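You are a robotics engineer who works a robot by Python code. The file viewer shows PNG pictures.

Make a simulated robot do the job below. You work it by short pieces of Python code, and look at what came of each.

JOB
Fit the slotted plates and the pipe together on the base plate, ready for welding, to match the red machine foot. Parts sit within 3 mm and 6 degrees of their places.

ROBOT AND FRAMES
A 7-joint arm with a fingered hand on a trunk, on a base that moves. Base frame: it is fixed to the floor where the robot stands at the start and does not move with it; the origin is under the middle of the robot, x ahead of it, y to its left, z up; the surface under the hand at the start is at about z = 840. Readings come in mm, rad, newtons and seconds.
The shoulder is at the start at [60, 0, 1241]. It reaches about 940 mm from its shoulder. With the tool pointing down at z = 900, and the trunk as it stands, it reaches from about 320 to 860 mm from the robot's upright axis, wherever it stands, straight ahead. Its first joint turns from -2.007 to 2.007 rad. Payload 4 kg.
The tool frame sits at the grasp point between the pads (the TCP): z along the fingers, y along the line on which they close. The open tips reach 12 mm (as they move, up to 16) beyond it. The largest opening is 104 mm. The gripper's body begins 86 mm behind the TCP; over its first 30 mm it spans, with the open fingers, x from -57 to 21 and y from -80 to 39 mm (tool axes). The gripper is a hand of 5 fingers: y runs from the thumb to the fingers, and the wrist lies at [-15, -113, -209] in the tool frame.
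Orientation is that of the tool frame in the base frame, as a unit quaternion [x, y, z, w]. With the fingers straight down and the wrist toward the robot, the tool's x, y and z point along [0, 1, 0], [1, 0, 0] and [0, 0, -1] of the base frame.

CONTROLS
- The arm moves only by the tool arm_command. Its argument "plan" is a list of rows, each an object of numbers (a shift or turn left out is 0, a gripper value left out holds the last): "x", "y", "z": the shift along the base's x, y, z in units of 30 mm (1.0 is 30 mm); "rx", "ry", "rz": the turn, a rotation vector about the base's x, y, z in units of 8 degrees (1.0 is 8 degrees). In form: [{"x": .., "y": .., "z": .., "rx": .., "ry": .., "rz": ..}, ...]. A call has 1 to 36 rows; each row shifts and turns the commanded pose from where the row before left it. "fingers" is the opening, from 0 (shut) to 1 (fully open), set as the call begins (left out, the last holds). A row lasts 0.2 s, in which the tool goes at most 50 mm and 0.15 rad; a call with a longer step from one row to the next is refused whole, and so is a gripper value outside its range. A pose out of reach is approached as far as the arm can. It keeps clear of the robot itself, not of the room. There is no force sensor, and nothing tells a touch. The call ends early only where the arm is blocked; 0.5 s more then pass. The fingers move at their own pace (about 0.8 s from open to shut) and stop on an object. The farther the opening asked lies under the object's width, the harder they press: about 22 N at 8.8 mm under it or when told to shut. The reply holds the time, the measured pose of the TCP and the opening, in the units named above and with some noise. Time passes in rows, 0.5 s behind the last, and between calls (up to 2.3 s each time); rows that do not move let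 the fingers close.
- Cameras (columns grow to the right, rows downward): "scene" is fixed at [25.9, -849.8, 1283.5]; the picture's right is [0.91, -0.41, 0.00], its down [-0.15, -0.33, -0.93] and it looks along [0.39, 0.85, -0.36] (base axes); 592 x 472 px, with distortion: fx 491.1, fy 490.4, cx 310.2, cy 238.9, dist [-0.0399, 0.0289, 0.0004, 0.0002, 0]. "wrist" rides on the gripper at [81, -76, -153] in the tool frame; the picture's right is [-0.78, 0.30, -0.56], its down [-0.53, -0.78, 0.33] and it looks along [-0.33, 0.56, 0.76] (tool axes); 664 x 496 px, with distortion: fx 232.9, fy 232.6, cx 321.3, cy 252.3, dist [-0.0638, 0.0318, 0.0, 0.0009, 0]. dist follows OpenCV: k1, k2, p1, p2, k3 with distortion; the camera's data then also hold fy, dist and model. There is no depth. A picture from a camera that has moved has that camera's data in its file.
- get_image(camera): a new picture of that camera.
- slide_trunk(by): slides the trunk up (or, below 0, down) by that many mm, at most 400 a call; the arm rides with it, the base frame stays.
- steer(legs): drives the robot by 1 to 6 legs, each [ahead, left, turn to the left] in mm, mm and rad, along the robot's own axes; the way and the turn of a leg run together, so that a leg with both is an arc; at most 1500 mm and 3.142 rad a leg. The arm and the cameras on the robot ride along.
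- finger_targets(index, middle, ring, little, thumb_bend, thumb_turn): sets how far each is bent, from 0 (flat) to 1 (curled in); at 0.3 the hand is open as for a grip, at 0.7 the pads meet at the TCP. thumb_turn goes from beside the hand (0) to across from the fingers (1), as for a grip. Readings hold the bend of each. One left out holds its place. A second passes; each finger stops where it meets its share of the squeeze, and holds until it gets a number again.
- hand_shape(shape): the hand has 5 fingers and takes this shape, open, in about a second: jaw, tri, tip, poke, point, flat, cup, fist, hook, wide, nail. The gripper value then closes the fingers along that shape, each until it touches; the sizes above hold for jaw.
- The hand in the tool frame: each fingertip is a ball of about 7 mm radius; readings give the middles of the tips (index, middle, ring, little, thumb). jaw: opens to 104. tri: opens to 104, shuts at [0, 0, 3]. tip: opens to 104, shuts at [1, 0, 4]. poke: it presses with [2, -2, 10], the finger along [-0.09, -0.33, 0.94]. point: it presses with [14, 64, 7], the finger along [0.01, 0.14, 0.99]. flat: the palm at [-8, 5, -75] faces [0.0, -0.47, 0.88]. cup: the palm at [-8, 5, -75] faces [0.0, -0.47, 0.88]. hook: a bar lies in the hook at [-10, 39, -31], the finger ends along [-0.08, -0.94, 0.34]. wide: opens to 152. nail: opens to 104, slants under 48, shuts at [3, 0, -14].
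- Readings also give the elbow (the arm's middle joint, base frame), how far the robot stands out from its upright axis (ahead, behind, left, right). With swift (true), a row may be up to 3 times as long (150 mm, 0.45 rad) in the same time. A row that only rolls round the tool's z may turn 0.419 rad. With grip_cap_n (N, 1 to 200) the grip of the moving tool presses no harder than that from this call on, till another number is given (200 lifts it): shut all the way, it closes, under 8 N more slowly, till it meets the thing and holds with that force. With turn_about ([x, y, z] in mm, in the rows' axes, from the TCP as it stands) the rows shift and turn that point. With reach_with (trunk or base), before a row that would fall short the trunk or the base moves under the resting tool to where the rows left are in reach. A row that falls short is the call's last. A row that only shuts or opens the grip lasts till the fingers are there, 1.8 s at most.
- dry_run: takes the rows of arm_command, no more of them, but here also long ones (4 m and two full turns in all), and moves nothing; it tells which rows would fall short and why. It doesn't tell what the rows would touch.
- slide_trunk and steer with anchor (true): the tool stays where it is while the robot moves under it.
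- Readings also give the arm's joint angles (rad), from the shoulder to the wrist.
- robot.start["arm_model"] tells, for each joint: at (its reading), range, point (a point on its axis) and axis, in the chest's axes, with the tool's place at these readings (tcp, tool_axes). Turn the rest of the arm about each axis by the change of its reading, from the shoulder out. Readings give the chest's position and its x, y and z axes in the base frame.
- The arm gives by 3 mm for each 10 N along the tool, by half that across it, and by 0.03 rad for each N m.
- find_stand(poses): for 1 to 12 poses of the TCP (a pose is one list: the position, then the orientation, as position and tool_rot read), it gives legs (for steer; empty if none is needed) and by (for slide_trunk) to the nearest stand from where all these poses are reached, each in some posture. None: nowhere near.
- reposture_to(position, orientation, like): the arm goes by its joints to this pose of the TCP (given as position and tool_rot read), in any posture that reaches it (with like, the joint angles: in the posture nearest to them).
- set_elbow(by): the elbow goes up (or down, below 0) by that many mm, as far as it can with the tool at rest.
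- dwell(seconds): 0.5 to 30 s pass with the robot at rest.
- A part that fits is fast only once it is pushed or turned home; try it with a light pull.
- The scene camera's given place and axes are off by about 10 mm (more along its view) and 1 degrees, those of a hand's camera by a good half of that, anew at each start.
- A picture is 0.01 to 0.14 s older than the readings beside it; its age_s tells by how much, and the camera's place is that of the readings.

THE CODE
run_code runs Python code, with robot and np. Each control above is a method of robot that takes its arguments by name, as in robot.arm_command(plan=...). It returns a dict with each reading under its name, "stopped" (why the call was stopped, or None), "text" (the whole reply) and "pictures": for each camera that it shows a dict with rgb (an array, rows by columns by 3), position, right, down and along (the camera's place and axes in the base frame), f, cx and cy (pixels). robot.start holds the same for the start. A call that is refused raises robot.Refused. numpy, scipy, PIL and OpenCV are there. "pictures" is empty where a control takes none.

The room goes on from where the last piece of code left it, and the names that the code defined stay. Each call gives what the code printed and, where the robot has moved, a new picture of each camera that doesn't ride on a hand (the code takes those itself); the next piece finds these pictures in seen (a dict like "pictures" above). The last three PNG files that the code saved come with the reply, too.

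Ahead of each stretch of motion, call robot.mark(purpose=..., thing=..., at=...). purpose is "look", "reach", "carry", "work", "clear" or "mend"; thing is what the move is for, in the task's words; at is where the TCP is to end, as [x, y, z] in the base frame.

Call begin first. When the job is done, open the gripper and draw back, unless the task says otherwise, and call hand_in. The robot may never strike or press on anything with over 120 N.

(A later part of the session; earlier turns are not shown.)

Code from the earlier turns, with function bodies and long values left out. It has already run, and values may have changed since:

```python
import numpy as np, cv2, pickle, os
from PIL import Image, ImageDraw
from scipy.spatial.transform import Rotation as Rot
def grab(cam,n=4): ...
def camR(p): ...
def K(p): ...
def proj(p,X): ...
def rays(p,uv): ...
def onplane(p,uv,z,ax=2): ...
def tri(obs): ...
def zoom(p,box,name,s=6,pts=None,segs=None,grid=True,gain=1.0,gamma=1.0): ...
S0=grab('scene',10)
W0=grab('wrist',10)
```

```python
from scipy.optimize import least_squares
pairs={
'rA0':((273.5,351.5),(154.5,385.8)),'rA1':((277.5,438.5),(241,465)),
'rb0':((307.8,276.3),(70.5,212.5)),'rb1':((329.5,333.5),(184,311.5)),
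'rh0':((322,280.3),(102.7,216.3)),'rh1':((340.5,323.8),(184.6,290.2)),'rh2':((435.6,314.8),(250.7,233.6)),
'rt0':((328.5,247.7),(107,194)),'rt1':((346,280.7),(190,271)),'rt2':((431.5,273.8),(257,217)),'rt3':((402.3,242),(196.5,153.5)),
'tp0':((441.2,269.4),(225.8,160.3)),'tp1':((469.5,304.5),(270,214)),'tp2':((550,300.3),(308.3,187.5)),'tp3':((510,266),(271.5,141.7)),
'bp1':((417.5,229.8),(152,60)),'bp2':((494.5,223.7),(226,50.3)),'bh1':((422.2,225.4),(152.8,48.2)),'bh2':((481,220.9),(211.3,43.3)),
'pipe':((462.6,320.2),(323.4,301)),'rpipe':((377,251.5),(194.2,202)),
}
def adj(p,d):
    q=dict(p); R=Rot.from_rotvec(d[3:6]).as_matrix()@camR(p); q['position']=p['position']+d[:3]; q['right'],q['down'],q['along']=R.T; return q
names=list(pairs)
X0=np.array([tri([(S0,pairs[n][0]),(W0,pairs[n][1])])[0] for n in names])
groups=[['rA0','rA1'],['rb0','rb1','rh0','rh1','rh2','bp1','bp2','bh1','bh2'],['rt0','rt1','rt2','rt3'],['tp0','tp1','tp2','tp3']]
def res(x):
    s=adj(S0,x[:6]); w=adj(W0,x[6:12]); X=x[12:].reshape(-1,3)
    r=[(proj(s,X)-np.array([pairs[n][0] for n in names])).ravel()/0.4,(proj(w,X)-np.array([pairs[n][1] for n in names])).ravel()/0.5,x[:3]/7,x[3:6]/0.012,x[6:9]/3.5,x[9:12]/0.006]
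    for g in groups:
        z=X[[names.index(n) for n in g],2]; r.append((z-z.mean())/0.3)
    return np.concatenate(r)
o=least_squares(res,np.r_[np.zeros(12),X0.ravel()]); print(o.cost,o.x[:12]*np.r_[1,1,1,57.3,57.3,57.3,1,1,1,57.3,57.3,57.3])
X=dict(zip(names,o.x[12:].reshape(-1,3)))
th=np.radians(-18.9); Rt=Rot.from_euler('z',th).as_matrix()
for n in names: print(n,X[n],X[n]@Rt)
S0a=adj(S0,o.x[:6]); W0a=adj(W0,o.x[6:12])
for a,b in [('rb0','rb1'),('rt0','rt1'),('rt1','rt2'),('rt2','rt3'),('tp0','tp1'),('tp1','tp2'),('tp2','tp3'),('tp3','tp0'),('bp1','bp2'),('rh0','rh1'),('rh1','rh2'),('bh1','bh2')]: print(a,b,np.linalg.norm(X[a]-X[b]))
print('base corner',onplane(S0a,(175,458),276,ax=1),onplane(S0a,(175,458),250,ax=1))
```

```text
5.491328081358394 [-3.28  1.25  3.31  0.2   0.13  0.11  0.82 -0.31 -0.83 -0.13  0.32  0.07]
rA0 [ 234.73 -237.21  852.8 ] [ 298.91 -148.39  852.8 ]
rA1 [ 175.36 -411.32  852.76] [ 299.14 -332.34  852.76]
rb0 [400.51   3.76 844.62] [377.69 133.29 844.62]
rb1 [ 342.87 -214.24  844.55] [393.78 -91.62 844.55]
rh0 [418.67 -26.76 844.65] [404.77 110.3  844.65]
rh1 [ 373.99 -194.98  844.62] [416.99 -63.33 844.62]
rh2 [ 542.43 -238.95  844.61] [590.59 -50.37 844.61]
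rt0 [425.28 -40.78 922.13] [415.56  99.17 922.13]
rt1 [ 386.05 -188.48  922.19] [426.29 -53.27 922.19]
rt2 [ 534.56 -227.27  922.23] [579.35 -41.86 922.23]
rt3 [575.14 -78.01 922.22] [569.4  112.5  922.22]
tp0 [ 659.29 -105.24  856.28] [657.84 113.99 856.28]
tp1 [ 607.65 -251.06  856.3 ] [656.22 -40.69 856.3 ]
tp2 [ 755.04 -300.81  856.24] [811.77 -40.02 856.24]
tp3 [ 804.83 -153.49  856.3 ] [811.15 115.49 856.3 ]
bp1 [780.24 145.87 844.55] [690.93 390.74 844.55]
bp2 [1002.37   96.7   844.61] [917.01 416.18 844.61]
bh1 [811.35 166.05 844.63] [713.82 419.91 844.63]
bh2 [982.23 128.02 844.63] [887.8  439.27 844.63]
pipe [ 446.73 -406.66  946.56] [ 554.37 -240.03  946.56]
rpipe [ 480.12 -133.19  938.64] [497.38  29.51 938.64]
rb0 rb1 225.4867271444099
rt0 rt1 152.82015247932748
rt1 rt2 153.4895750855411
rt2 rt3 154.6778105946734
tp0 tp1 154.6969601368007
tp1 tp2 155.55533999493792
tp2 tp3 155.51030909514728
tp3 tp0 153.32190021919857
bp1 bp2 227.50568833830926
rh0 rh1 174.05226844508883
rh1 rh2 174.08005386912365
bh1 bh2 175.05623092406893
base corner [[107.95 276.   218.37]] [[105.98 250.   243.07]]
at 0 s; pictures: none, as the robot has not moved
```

```python
import time; print(os.cpu_count())
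def T2B(p): return Rt@np.array(p,float)
def B2T(p): return np.array(p,float)@Rt
for nm,uv,z in [('web near bottoms',[(286.5,247.3),(317,246.2),(346.8,245.2)],852.8),('rackB',[(268.3,225),(269.5,251),(378,221)],852.8),
   ('gusset toes',[(298.5,379),(305.5,424.5),(350,375.6),(362,420.7)],852.8),('lug near',[(397.5,369.4),(416,412.8)],852.8),('seam',[(254,203),(462,196.5)],836),('edge',[(240.5,470),(253.5,205)],836),('back',[(463,198),(590,285)],836)]:
    print(nm,B2T(onplane(S0a,uv,z)))
print('w',B2T(onplane(W0a,[(11,120.5),(77,115.5),(124,109.5),(46,27),(152.5,113)],852.8)))
print('seam w',B2T(onplane(W0a,[(420,325),(358,494)],836)))
for z in (218,243): print('base',onplane(W0a,[(0,323),(12,325),(122,416),(65,495)],z))
am=robot.start['arm_model']
Q0=np.array(am['at']); JP=np.array(am['point']); JA=np.array(am['axis']); JA/=np.linalg.norm(JA,axis=1)[:,None]; JR=np.array(am['range'])
TC0=np.array(am['tcp']); TR0=np.array(am['tool_axes']).T
def fk(q):
    R=np.eye(3); t=np.zeros(3); pts=[]; ax=[]
    for i in range(7):
        pts.append(R@JP[i]+t); ax.append(R@JA[i])
        Ri=Rot.from_rotvec(JA[i]*(q[i]-Q0[i])).as_matrix(); ti=JP[i]-Ri@JP[i]
        t=R@ti+t; R=R@Ri
    return R@TC0+t,R@TR0,np.array(pts),np.array(ax)
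print(fk(np.zeros(7))[2],fk(np.zeros(7))[3])
```

```text
2
web near bottoms [[340.36 280.4  852.8 ]
 [412.73 279.94 852.8 ]
 [484.08 279.   852.8 ]]
rackB [[299.92 444.33 852.8 ]
 [299.98 261.51 852.8 ]
 [597.66 446.25 852.8 ]]
gusset toes [[ 332.53 -220.18  852.8 ]
 [ 334.6  -311.98  852.8 ]
 [ 406.39 -219.71  852.8 ]
 [ 405.85 -312.31  852.8 ]]
lug near [[ 477.75 -212.31  852.8 ]
 [ 477.59 -305.16  852.8 ]]
seam [[257.99 708.37 836.  ]
 [941.72 711.71 836.  ]]
edge [[ 255.01 -360.2   836.  ]
 [ 256.7   686.77  836.  ]]
back [[938.22 694.27 836.  ]
 [954.89  49.34 836.  ]]
w [[411.89 277.54 852.8 ]
 [482.88 277.72 852.8 ]
 [554.32 278.23 852.8 ]
 [552.96 431.9  852.8 ]
 [596.25 261.94 852.8 ]]
seam w [[ 837.35 -592.7   836.  ]
 [ 383.87 -589.97  836.  ]]
base [[ 209.83  170.43  218.  ]
 [ 212.06  149.05  218.  ]
 [  74.87 -239.69  218.  ]
 [ -88.53 -239.6   218.  ]]
base [[ 211.42  161.62  243.  ]
 [ 213.6   140.73  243.  ]
 [  79.57 -239.05  243.  ]
 [ -80.06 -238.96  243.  ]]
[[ 59.4    0.4  -99.9 ]
 [ 59.39   0.48   0.1 ]
 [ 59.34   0.52 105.13]
 [ 59.14   0.61 350.14]
 [ 59.02   0.62 462.14]
 [ 58.92   0.64 700.19]
 [ 58.89   0.67 770.09]] [[ 0. -0. -1.]
 [-0.  1. -0.]
 [-0.  0.  1.]
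 [ 0.  1. -0.]
 [-0.  0.  1.]
 [-0.  1. -0.]
 [-0.  0.  1.]]
at 0 s; pictures: none, as the robot has not moved
```

```python
def Rtool(psi,tilt=0,frameR=None):
    # psi: direction of tool y in bench axes (deg); tilt about tool y (deg)
    a=np.radians(psi)+th
    y=np.array([np.cos(a),np.sin(a),0]); z=np.array([0,0,-1.]); x=np.cross(y,z)
    return np.array([x,y,z]).T@Rot.from_euler('y',tilt,degrees=True).as_matrix()
WR=np.array([-15,-113.5,-209.])
def ik(p,R,qs,it=60):
    q=qs.copy()
    for k in range(it):
        t,Rc,pts,ax=fk(q)
        e=np.r_[(p-t)/300,Rot.from_matrix(R@Rc.T).as_rotvec()]
        if np.linalg.norm(e)<1e-4: break
        J=np.vstack([np.cross(ax,t-pts).T/300,ax.T])
        dq=J.T@np.linalg.solve(J@J.T+1e-3*np.eye(6),e); dq*=min(1,0.3/np.abs(dq).max())
        q=np.clip(q+dq,JR[:,0]+0.03,JR[:,1]-0.03)
    return q,np.linalg.norm(e)
C=np.array([791,517.]); a1=np.array([np.cos(.111),np.sin(.111)]); a2=np.array([-a1[1],a1[0]])
poses={'w1':([340,355,900],0),'w4':([553,355,900],0),'Lfar':([*(C+40*a1),895],6),'Lnear':([*(C-40*a1),895],6),'Uleft':([*(C+40*a2),895],96),'Uright':([*(C-40*a2),895],96),
'g1':([334,-280,890],0),'g1r':([334,-190,890],180),'g4r':([406,-190,890],180),'Gfar':([*(C+65*a1),880],96),'Gnear':([*(C-65*a1),880],-84),'Gnear_r':([*(C-65*a1),880],96),'Gleft_r':([*(C+65*a2),880],6),'Gleft':([*(C+65*a2),880],186),
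'lug':([478,-285,885],0),'pipe':([554,-240,925],-30),'top':([734,37,855],0),'topv':([734,37,855],-90),'LugL':([*(C+62*a2),945],96)}
for ur,vr in [(100,250),(150,200),(150,250),(150,300),(200,200),(200,250),(200,300)]:
    sh=np.array([ur+60,vr,1241.]); out=[]
    for n,(p,psi) in poses.items():
        w=np.array(p)+Rt.T@Rtool(psi)@WR; out.append('%s %d'%(n,np.linalg.norm(w-sh)))
    print(ur,vr,', '.join(out))
```

```text
100 250 w1 173, w4 321, Lfar 625, Lnear 551, Uleft 695, Uright 686, g1 566, g1r 532, g4r 574, Gfar 755, Gnear 672, Gnear_r 630, Gleft_r 615, Gleft 831, lug 604, pipe 541, top 543, topv 594, LugL 691
150 200 w1 193, w4 299, Lfar 604, Lnear 534, Uleft 665, Uright 648, g1 515, g1r 466, g4r 506, Gfar 721, Gnear 663, Gnear_r 597, Gleft_r 602, Gleft 811, lug 543, pipe 474, top 481, topv 541, LugL 663
150 250 w1 160, w4 279, Lfar 581, Lnear 509, Uleft 648, Uright 637, g1 563, g1r 507, g4r 544, Gfar 708, Gnear 632, Gnear_r 583, Gleft_r 574, Gleft 787, lug 589, pipe 517, top 501, topv 548, LugL 644
150 300 w1 138, w4 267, Lfar 562, Lnear 487, Uleft 635, Uright 630, g1 611, g1r 549, g4r 584, Gfar 698, Gnear 604, Gnear_r 572, Gleft_r 549, Gleft 766, lug 636, pipe 560, top 526, topv 559, LugL 629
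200 200 w1 195, w4 263, Lfar 562, Lnear 494, Uleft 620, Uright 601, g1 516, g1r 442, g4r 477, Gfar 675, Gnear 627, Gnear_r 552, Gleft_r 564, Gleft 770, lug 531, pipe 451, top 439, topv 494, LugL 618
200 250 w1 163, w4 240, Lfar 538, Lnear 467, Uleft 602, Uright 590, g1 564, g1r 485, g4r 517, Gfar 661, Gnear 595, Gnear_r 537, Gleft_r 534, Gleft 744, lug 578, pipe 495, top 461, topv 501, LugL 598
200 300 w1 141, w4 226, Lfar 517, Lnear 444, Uleft 588, Uright 582, g1 612, g1r 530, g4r 559, Gfar 650, Gnear 565, Gnear_r 525, Gleft_r 508, Gleft 722, lug 626, pipe 541, top 488, topv 514, LugL 582
at 0 s; pictures: none, as the robot has not moved
```

```python
from scipy.interpolate import CubicSpline, PchipInterpolator
from scipy.spatial.transform import Slerp
R_start=np.array([[0,1,0],[1,0,0],[0,0,-1.]]).T
RCT=R_start.T@camR(W0)          # camera axes in tool frame (nominal)
PCT=np.array([81,-76,-153.])
def toolpose(p=None):
    if p is None: p=robot.get_image(camera='wrist')['pictures']['wrist']
    R=camR(p)@RCT.T; return p['position']-R@PCT,R
CMD=list(toolpose())
print(CMD)
def rows_for(way,vmax=42,wmax=0.13,start=None,ease=True,minrows=2):
    # way: list of (p,R) in base frame; smooth path through them
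    p0,R0=start or CMD
    P=np.array([p0]+[np.array(w[0],float) for w in way]); Rs=[R0]+[w[1] for w in way]
    cost=[max(np.linalg.norm(P[i+1]-P[i])/vmax,Rot.from_matrix(Rs[i+1]@Rs[i].T).magnitude()/wmax,1e-3) for i in range(len(way))]
    s=np.r_[0,np.cumsum(cost)]
    f=PchipInterpolator(s,P) if len(way)>1 else (lambda t: P[0]+np.outer(t/s[-1],P[1]-P[0]))
    sl=Slerp(s,Rot.from_matrix(np.array(Rs)))
    ss=np.linspace(0,s[-1],600); PP=f(ss); RR=sl(ss)
    c=np.maximum(np.linalg.norm(np.diff(PP,axis=0),axis=1)/vmax,(RR[1:]*RR[:-1].inv()).magnitude()/wmax); c=np.r_[0,np.cumsum(c+1e-9)]
    L=c[-1]; n=max(minrows,int(np.ceil(L+(1.5 if ease and L>2 else 0))))
    w=np.ones(n)
    if ease and n>=4: w[[0,-1]]=0.45; w[[1,-2]]=0.8
    t=np.interp(np.r_[0,np.cumsum(w)]/w.sum()*L,c,ss); PP=f(t); RR=sl(np.clip(t,0,s[-1]))
    rows=[]
    for i in range(n):
        d=(PP[i+1]-PP[i])/30; r=np.degrees((RR[i+1]*RR[i].inv()).as_rotvec())/8
        rows.append(dict(zip(('x','y','z','rx','ry','rz'),[round(float(v),5) for v in np.r_[d,r]])))
    return rows,(P[-1],Rs[-1])
LAST={}
def go(way,vmax=42,wmax=0.13,extra=0,**kw):
    global CMD,LAST
    rows,end=rows_for(way,vmax,wmax); rows=rows+[{'x':0}]*extra
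    for i in range(0,len(rows),36):
        r=robot.arm_command(plan=rows[i:i+36],**kw); LAST=r
        if r['stopped']: break
    p,R=toolpose()
    print('rows',len(rows),'stopped',r['stopped'],'| err',B2T(p-end[0]),np.degrees(Rot.from_matrix(R@end[1].T).as_rotvec())@Rt,'| at',B2T(p),'grip',r['grip_width'],'q',r['joint angles'])
    CMD=[end[0],end[1]] if not r['stopped'] else [p,R]
    if r['stopped']: print(r['text'])
    return r
def dry(way,**kw):
    rows,_=rows_for(way,**kw); print(len(rows),robot.dry_run(plan=rows[:36])['text'])
way=[(T2B([440,120,1090]),Rtool(15)),(T2B([330,340,1040]),Rtool(8)),(T2B([170,400,1020]),Rtool(0))]
dry(way)
```

```text
[array([ 354. , -292.4, 1150.3]), array([[-0.,  1.,  0.],
       [ 1., -0.,  0.],
       [-0.,  0., -1.]])]
19 every row is in reach
fingertips at the last pose, as now bent (base frame): [[347.0, 310.0, 1017.0], [343.0, 294.0, 1016.0], [337.0, 278.0, 1020.0], [331.0, 264.0, 1039.0], [235.0, 342.0, 1018.0]]
at 0 s; pictures: scene
```

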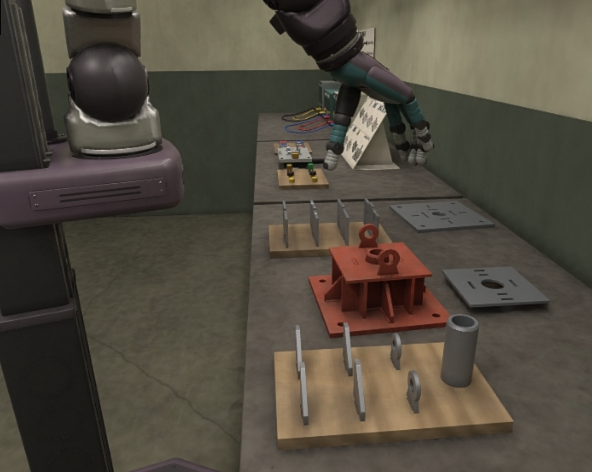

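```python
def grab(cam,n=4):
    ps=[robot.get_image(camera=cam)['pictures'][cam] for _ in range(n)]
    p=dict(ps[-1]); p['rgb']=np.mean([q['rgb'].astype(np.float32) for q in ps],0)
    if cam=='wrist': p['tips']=np.array(LAST.get('fingertips',robot.start['fingertips'])); p['read']={k:v for k,v in LAST.items() if k!='pictures'}
    return p
def full(p,name,s=2,**kw):
    h,w=p['rgb'].shape[:2]; zoom(p,(0,0,w,h),name,s=s,grid=False,**kw)
robot.mark(purpose='look',thing='red machine foot and the room under the bench',at=T2B([170,400,1020]).round().tolist())
r=go(way[:1]); W1=grab('wrist',6); print(r['position'],toolpose(W1)[0])
r=go(way[1:]); W2=grab('wrist',6); print(r['position'],toolpose(W2)[0])
full(W1,'a.png',gamma=0.8); full(W2,'b.png',gamma=0.7)
```

```text
rows 9 stopped None | err [ 0.73 -2.48  1.73] [ 0.08 -0.06 -0.27] | at [ 440.73  117.52 1091.73] grip 103.8 q [0.384, 0.223, 0.265, 2.292, 0.925, -0.014, -0.998]
[454.6, -30.1, 1092.4] [ 455.03  -31.58 1091.73]
rows 12 stopped None | err [ 0.53 -4.2   1.34] [-0.2   0.03  0.07] | at [ 170.53  395.8  1021.34] grip 103.8 q [-0.805, 0.634, 0.51, 2.061, 1.906, -1.023, -0.614]
[289.6, 319.3, 1019.7] [ 289.54  319.23 1021.34]
at 6 s; pictures: scene, a.png, b.png
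```

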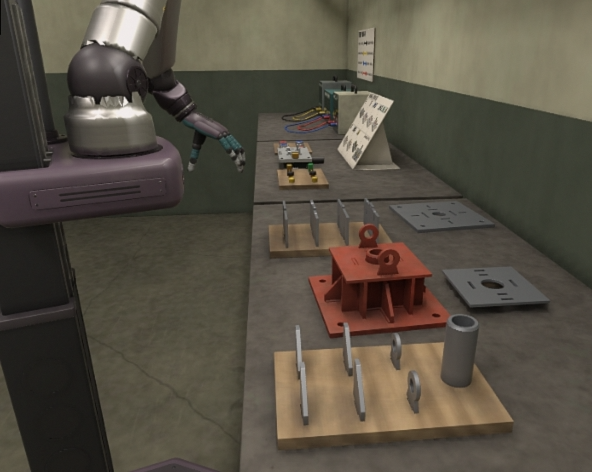

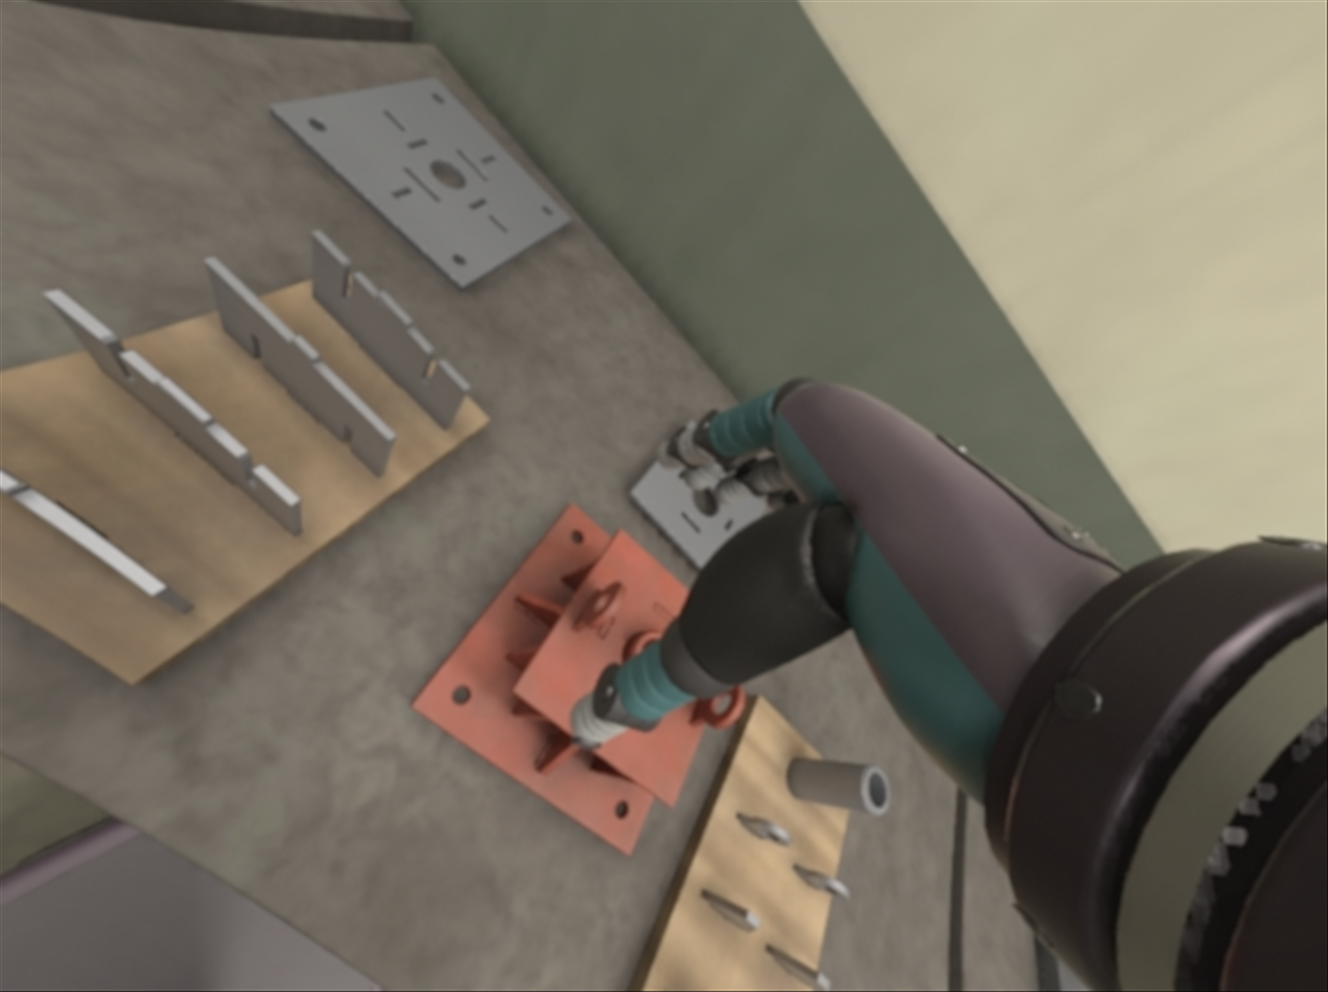

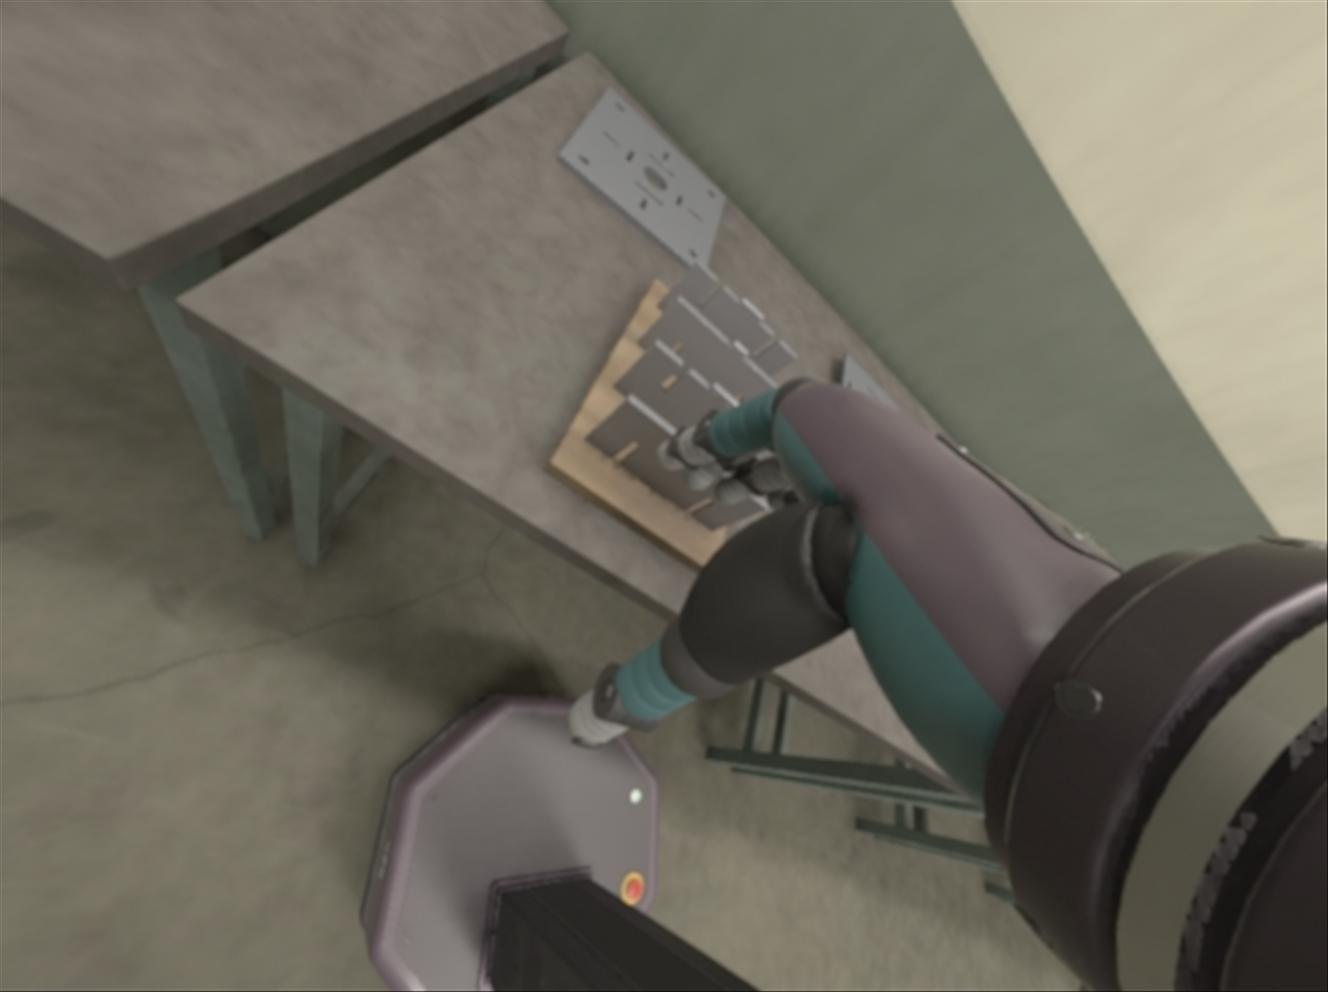

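```python
print(B2T(toolpose()[0]), B2T(toolpose(W2)[0]))
print('legs',B2T(onplane(W2,[(150,280),(157,283),(160,277),(354,378),(357,372)],0)))
print('floor at edge',B2T(onplane(W2,[(200,230),(260,268),(335,310),(385,340)],0)),B2T(onplane(W2,[(200,230),(260,268),(335,310),(385,340)],300)))
print('base',onplane(W2,[(244,348),(197,388),(186,476),(328,387),(285,350)],260))
W2b=grab('wrist',6)
print(np.abs(W2b['rgb']-W2['rgb']).mean())
zoom(W2b,(265,30,410,280),'a.png',s=5,gamma=0.8)
zoom(W1,(125,30,295,155),'b.png',s=8,gamma=0.8)
zoom(W1,(0,105,255,320),'c.png',s=6,gamma=0.8)
```

```text
[ 170.53  395.8  1021.34] [ 170.53  395.8  1021.34]
legs [[ 318.14  655.37    0.  ]
 [ 320.02  626.58    0.  ]
 [ 347.5   632.14    0.  ]
 [ 326.34 -529.52    0.  ]
 [ 364.98 -542.52    0.  ]]
floor at edge [[ 634.99  623.92    0.  ]
 [ 627.47  267.8     0.  ]
 [ 643.25 -267.11    0.  ]
 [ 640.75 -729.97    0.  ]] [[ 496.89  586.44  300.  ]
 [ 491.29  321.32  300.  ]
 [ 503.04  -76.91  300.  ]
 [ 501.18 -421.51  300.  ]]
base [[ 265.45  149.01  260.  ]
 [ 137.69  280.86  260.  ]
 [ -79.26  258.2   260.  ]
 [ 128.62 -232.4   260.  ]
 [ 267.14  -17.18  260.  ]]
0.36003318
at 6 s; pictures: a.png, b.png, c.png
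```

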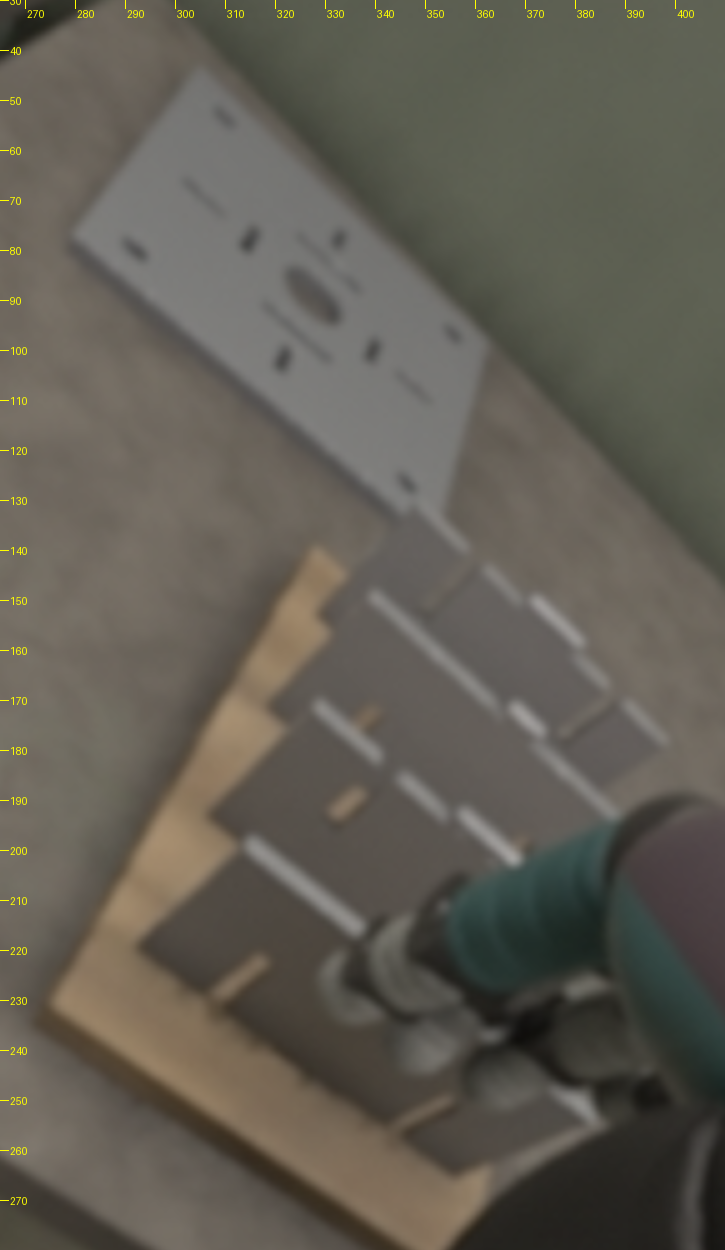

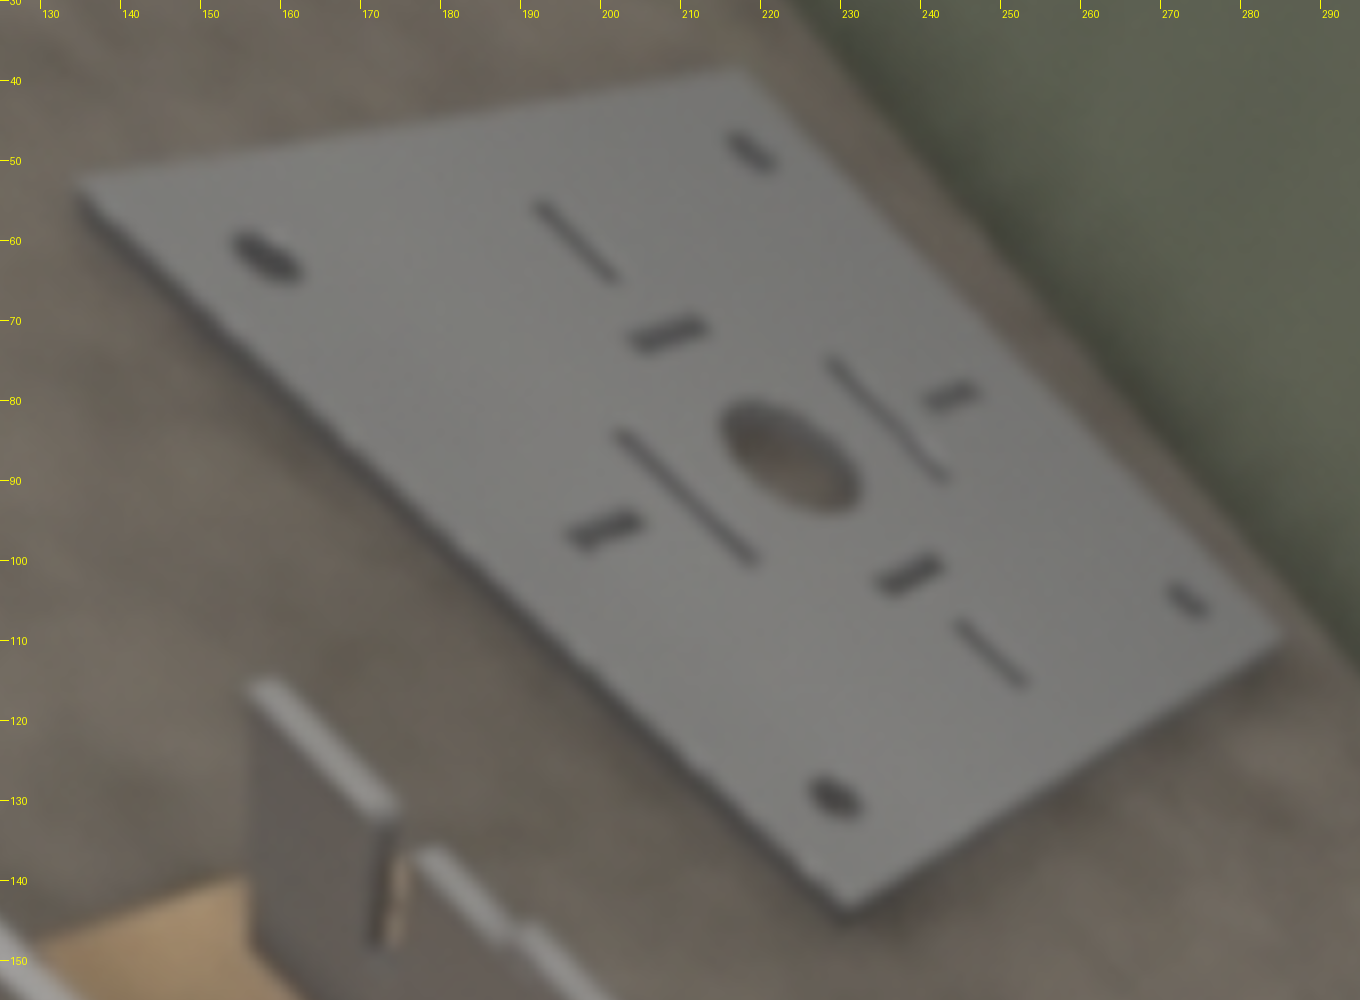

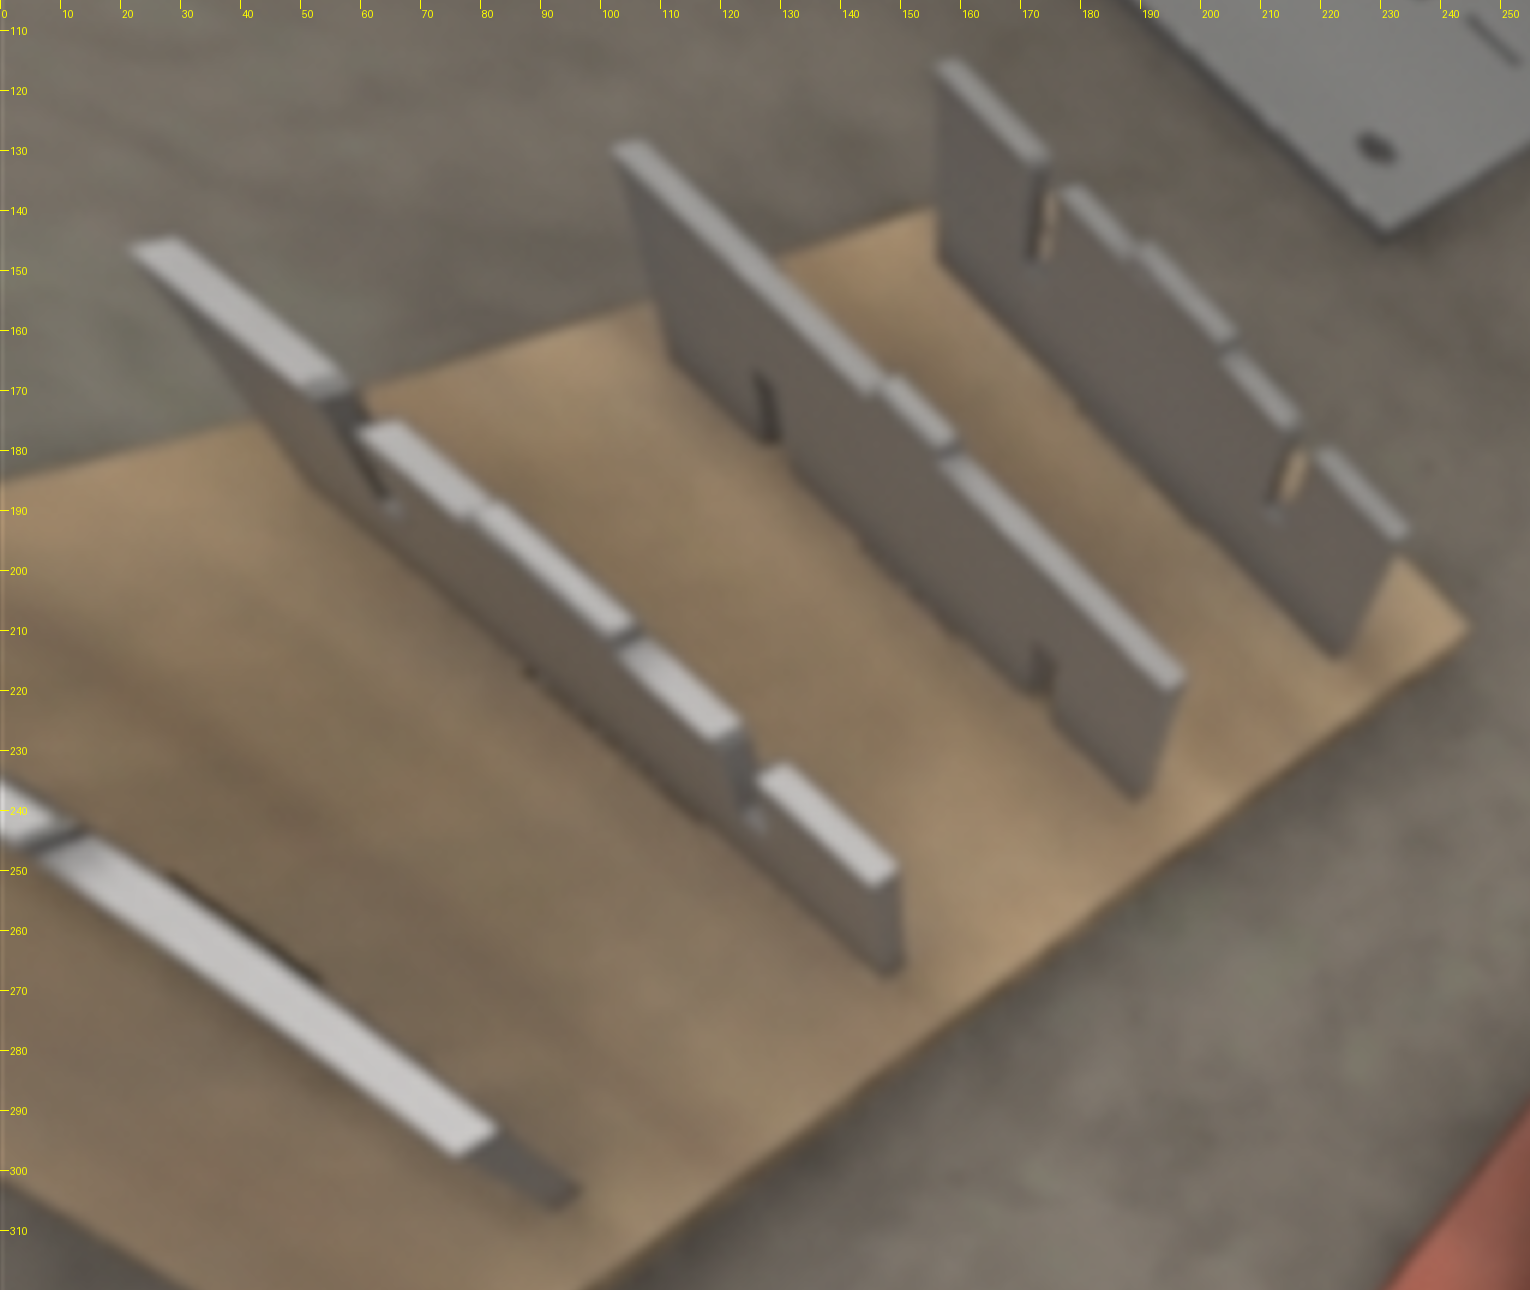

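```python
obs={n:[('S0',a),('W0',b)] for n,(a,b) in pairs.items()}
def add(n,*o): obs.setdefault(n,[]).extend(o)
add('bp0',('W1',(134.3,51.8)),('W2',(279,76.5)),('S0',(388.5,205.5)))
add('bp3',('W1',(217.5,37.8)),('W2',(305,43)),('S0',(456,200.5)))
add('bp2',('W1',(286,109.3)),('W2',(363,98.5))); add('bp1',('W1',(231,143.5)))
add('bh0',('W1',(158.3,62.2)),('W2',(291.9,79.8)),('S0',(399,206.6)))
add('bh3',('W1',(218.8,49)),('W2',(309.8,53.3)),('S0',(452.5,202.8)))
add('bh2',('W1',(273.5,105)),('W2',(355.5,96.5))); add('bh1',('W1',(229.3,129.5)),('W2',(346.3,126.3)))
add('rh0',('W1',(230.5,347.2))); add('rh1',('W1',(310.7,404.6))); add('rb0',('W1',(206,352.8))); add('rb1',('W1',(315,428))); add('pipe',('W1',(438,394.5)))
add('rB0',('S0',(268.3,225)),('W2',(275,230.5))); add('rB1',('S0',(269.5,251)),('W1',(66.5,342.3))); add('rB2',('W0',(152.5,113)),('W1',(245,209.7))); add('rB3',('S0',(378,221)),('W2',(328.3,138.5)))
add('tp0',('W1',(314.5,246.5)))
PIC={'S0':S0,'W0':W0,'W1':W1,'W2':W2b}
def wadj(p,m):
    t,R=toolpose(p); q=dict(p); Rc=R@Rot.from_rotvec(m[3:6]).as_matrix()@RCT
    q['position']=t+R@(PCT+m[:3]); q['right'],q['down'],q['along']=Rc.T; return q
names=list(obs)
X0=np.array([tri([(PIC[k],uv) for k,uv in obs[n]])[0] for n in names])
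groups=[['rA0','rA1','rB0','rB1','rB2','rB3'],['rb0','rb1','rh0','rh1','rh2','bp0','bp1','bp2','bp3','bh0','bh1','bh2','bh3'],['rt0','rt1','rt2','rt3'],['tp0','tp1','tp2','tp3']]
def res(x,pr=False):
    cams={k:(adj(p,x[:6]) if k[0]=='S' else wadj(p,x[6:12])) for k,p in PIC.items()}; X=x[12:].reshape(-1,3); r=[]
    for k,c in cams.items():
        I=[(i,uv) for i,n in enumerate(names) for kk,uv in obs[n] if kk==k]
        e=proj(c,X[[i for i,_ in I]])-np.array([uv for _,uv in I]); r.append(e.ravel()/0.4)
        if pr: print(k,np.sqrt((e**2).mean()),np.abs(e).max())
    r+=[x[:3]/7,x[3:6]/0.012,x[6:9]/3.5,x[9:12]/0.006]
    for g in groups:
        z=X[[names.index(n) for n in g],2]; r.append((z-z.mean())/0.3)
    return np.concatenate(r)
o=least_squares(res,np.r_[np.zeros(12),X0.ravel()],loss='soft_l1'); res(o.x,True); print(o.cost,o.x[:12]*np.r_[1,1,1,57.3,57.3,57.3,1,1,1,57.3,57.3,57.3])
print('sd',np.sqrt(np.diag(np.linalg.inv(o.jac.T@o.jac)))[:15]*np.r_[1,1,1,57.3,57.3,57.3,1,1,1,57.3,57.3,57.3,1,1,1])
X=dict(zip(names,o.x[12:].reshape(-1,3))); SC=o.x[:6].copy(); MT=o.x[6:12].copy()
for n in names: print(n,B2T(X[n]))
for a,b in [('rb0','rb1'),('rt0','rt1'),('rt1','rt2'),('tp0','tp1'),('tp1','tp2'),('bp1','bp2'),('bp0','bp1'),('rh0','rh1'),('bh0','bh1'),('bh1','bh2')]: print(a,b,np.linalg.norm(X[a]-X[b]))
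```

```text
S0 0.2207970388213123 0.8462153981835172
W0 0.1636401460028535 0.4340958134104085
W1 0.23182574966386912 0.6192382699532004
W2 0.3652857725345199 1.1992766397833634
26.968500607504577 [-11.4   21.69   5.09   0.15   0.18  -0.29   4.65  -9.6    0.94   0.29  -0.39   0.39]
sd [5.05 6.13 3.72 0.1  0.09 0.11 5.39 4.12 3.45 0.09 0.11 0.1  4.35 5.8  3.6 ]
rA0 [ 288.76 -147.62  864.2 ]
rA1 [ 287.59 -327.11  864.2 ]
rb0 [367.87 125.56 856.54]
rb1 [381.76 -93.19 856.47]
rh0 [393.97 103.08 856.55]
rh1 [404.76 -65.84 856.51]
rh2 [573.74 -54.6  856.49]
rt0 [404.09  92.64 931.75]
rt1 [413.65 -55.65 931.79]
rt2 [563.13 -45.76 931.83]
rt3 [554.24 104.49 931.82]
tp0 [639.86 104.55 867.57]
tp1 [637.91 -45.5  867.57]
tp2 [789.77 -45.85 867.52]
tp3 [790.1  105.53 867.57]
bp1 [674.1  373.42 856.44]
bp2 [894.37 395.46 856.62]
bh1 [696.7  401.25 856.53]
bh2 [865.9  418.09 856.61]
pipe [ 537.42 -238.85  955.73]
rpipe [483.5   24.48 947.74]
bp0 [654.27 591.83 856.38]
bp3 [872.49 613.75 856.56]
bh0 [680.28 569.39 856.47]
bh3 [850.05 586.61 856.51]
rB0 [291.59 430.81 864.09]
rB1 [293.03 250.   864.22]
rB2 [581.29 249.06 864.19]
rB3 [583.72 428.07 864.19]
rb0 rb1 219.19442209960295
rt0 rt1 148.60444366846886
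rt1 rt2 149.80158313538448
tp0 tp1 150.06111958972932
tp1 tp2 151.85609270752295
bp1 bp2 221.3775634927558
bp0 bp1 219.30479095404684
rh0 rh1 169.2609746601524
bh0 bh1 168.93990738615997
bh1 bh2 170.03168338715594
at 6 s; pictures: none, as the robot has not moved
```

```python
def circ3(c,center,r,n=24):
    d=center-c['position']; d/=np.linalg.norm(d); a=np.cross(d,[0.3,0.2,1]); a/=np.linalg.norm(a); b=np.cross(d,a)
    t=np.linspace(0,2*np.pi,n); return proj(c,center+r*(np.outer(np.cos(t),a)+np.outer(np.sin(t),b)))
tips=(np.array(robot.start['fingertips'])+W1['tips']+W2['tips'])/3; print(tips, W1['tips']-W2['tips'])
t,R=toolpose(W0)
for nm,m in (('a.png',np.zeros(6)),('b.png',MT)):
    c=wadj(W0,m); zoom(W0,(270,180,440,390),nm,s=5,segs=[circ3(c,t+R@x,7) for x in tips],gamma=0.7)
```

```text
[[  6.1  58.3   2.7]
 [-11.   58.9   3.8]
 [-27.5  59.1   0. ]
 [-43.3  57.4 -18.9]
 [  0.9 -58.8   2.1]] [[0. 0. 0.]
 [0. 0. 0.]
 [0. 0. 0.]
 [0. 0. 0.]
 [0. 0. 0.]]
at 6 s; pictures: a.png, b.png
```

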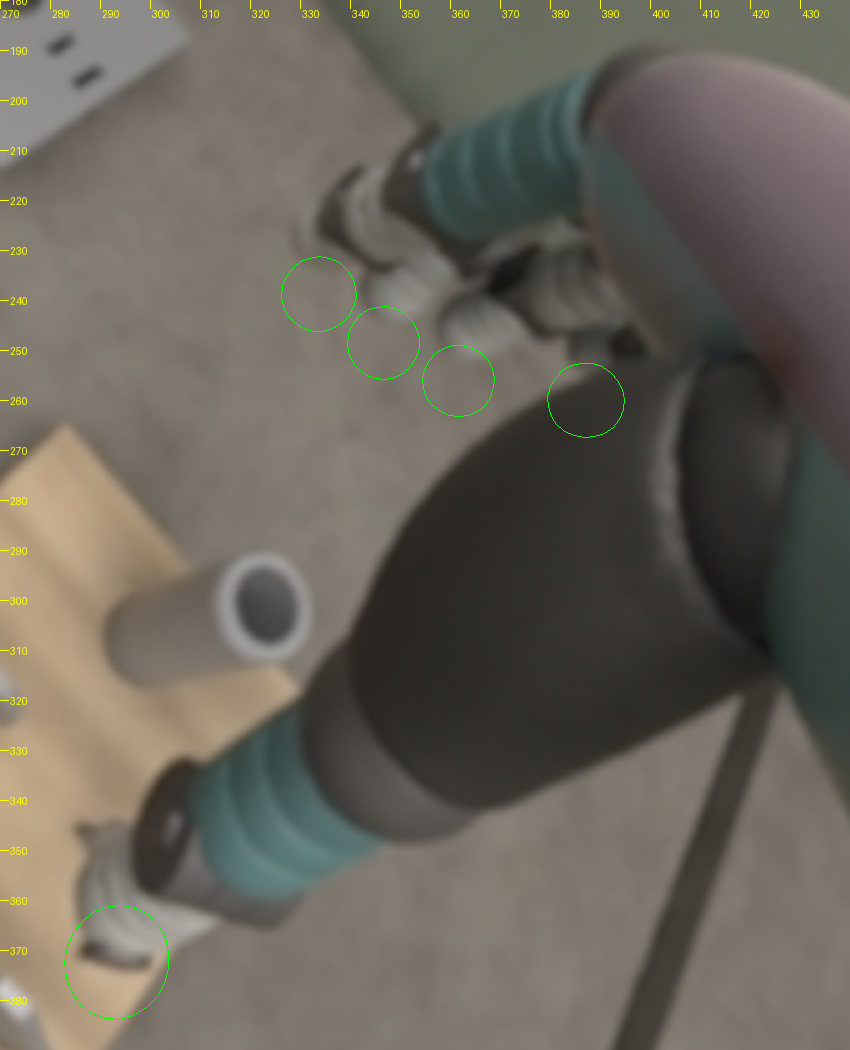

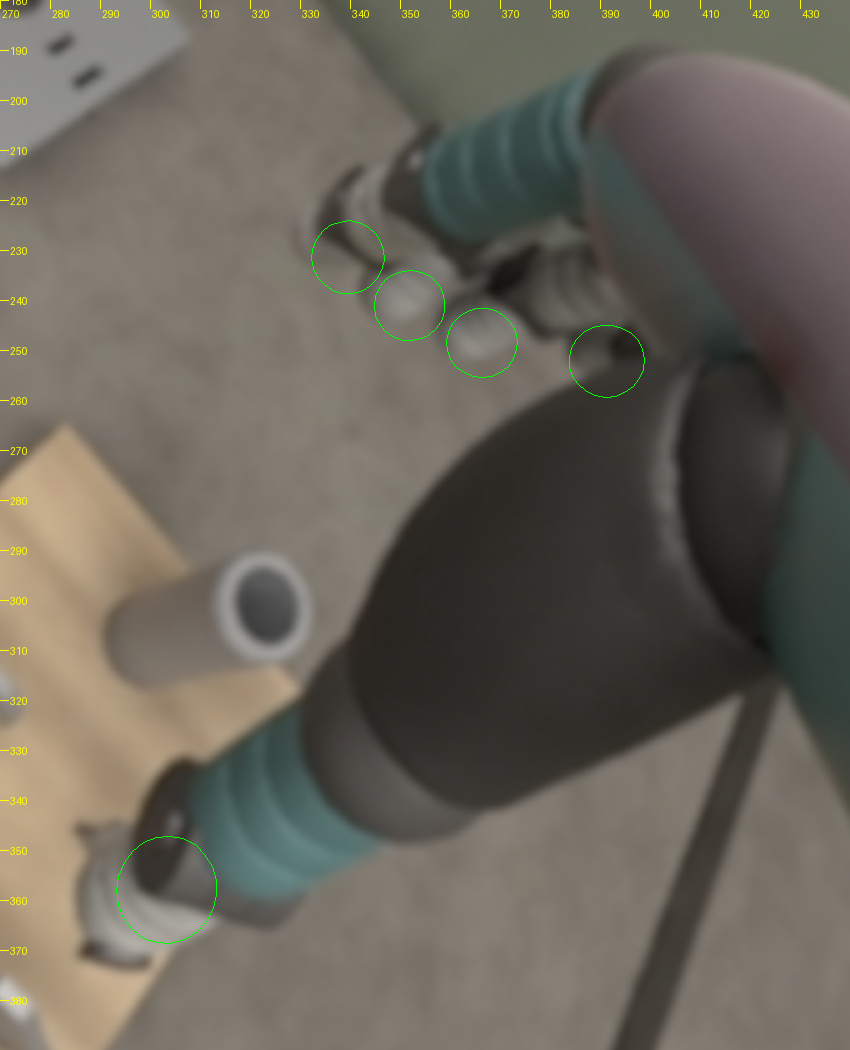

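```python
TIPOBS=[(tips[0],(336,228)),(tips[1],(350.7,238)),(tips[2],(365.5,245)),(tips[4],(295.5,360))]
def tipproj(m,P):
    c=wadj(W0,m); t,R=toolpose(W0); return proj(c,t+np.atleast_2d(P)@R.T)
def res2(x,pr=False):
    e=(tipproj(x[6:12],np.array([a for a,b in TIPOBS]))-np.array([b for a,b in TIPOBS]))
    if pr: print(e)
    return np.r_[res(x,pr),e.ravel()/0.8]
o=least_squares(res2,o.x,loss='soft_l1'); res2(o.x,True); print(o.cost,o.x[:12]*np.r_[1,1,1,57.3,57.3,57.3,1,1,1,57.3,57.3,57.3])
print('sd',np.sqrt(np.diag(np.linalg.inv(o.jac.T@o.jac)))[:15]*np.r_[1,1,1,57.3,57.3,57.3,1,1,1,57.3,57.3,57.3,1,1,1])
X=dict(zip(names,o.x[12:].reshape(-1,3))); SC=o.x[:6].copy(); MT=o.x[6:12].copy()
for n in ['rA0','rB0','rB2','bp0','bp1','bp2','bp3','rt0','tp0','pipe','rpipe']: print(n,B2T(X[n]))
for a,b in [('rb0','rb1'),('rt0','rt1'),('rt1','rt2'),('tp0','tp1'),('tp1','tp2'),('bp1','bp2'),('bp0','bp1'),('rh0','rh1'),('bh0','bh1'),('bh1','bh2')]: print(a,b,np.linalg.norm(X[a]-X[b]))
t,R=toolpose(W2); c=wadj(W2,MT); zoom(W2,(270,180,440,390),'a.png',s=6,segs=[circ3(c,t+R@x,7) for x in tips],gamma=0.7)
```

```text
[[ 0.56 -0.28]
 [-1.23 -0.06]
 [-0.96  0.8 ]
 [ 1.31 -0.09]]
S0 0.264181722628266 1.3083904977044654
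W0 0.17673896371628925 0.4890855694865337
W1 0.26199934913179423 0.6164896412837351
W2 0.4550478506029997 1.4507333447514839
33.03228070246891 [-5.85 13.81 -0.12  0.09  0.16 -0.15 -2.66 -5.97  7.09  0.23 -0.48  0.27]
sd [1.42 1.94 1.83 0.09 0.09 0.07 0.89 0.67 1.17 0.08 0.09 0.06 0.92 1.15 1.32]
rA0 [ 295.37 -153.88  858.66]
rB0 [295.57 423.46 858.54]
rB2 [586.77 242.92 858.65]
bp0 [658.58 584.95 851.  ]
bp1 [679.1  367.22 851.05]
bp2 [899.08 389.74 851.25]
bp3 [876.58 607.63 851.16]
rt0 [409.88  86.23 926.28]
tp0 [645.49  98.64 862.33]
pipe [ 543.93 -244.54  950.54]
rpipe [489.38  18.49 942.24]
rb0 rb1 218.8346560349308
rt0 rt1 148.27022482070413
rt1 rt2 149.73940559495182
tp0 tp1 149.78960713296095
tp1 tp2 151.8398156918007
bp1 bp2 221.1309721275977
bp0 bp1 218.6938106698927
rh0 rh1 169.00252329921344
bh0 bh1 168.6332156149718
bh1 bh2 169.99948505395372
at 6 s; pictures: a.png
```

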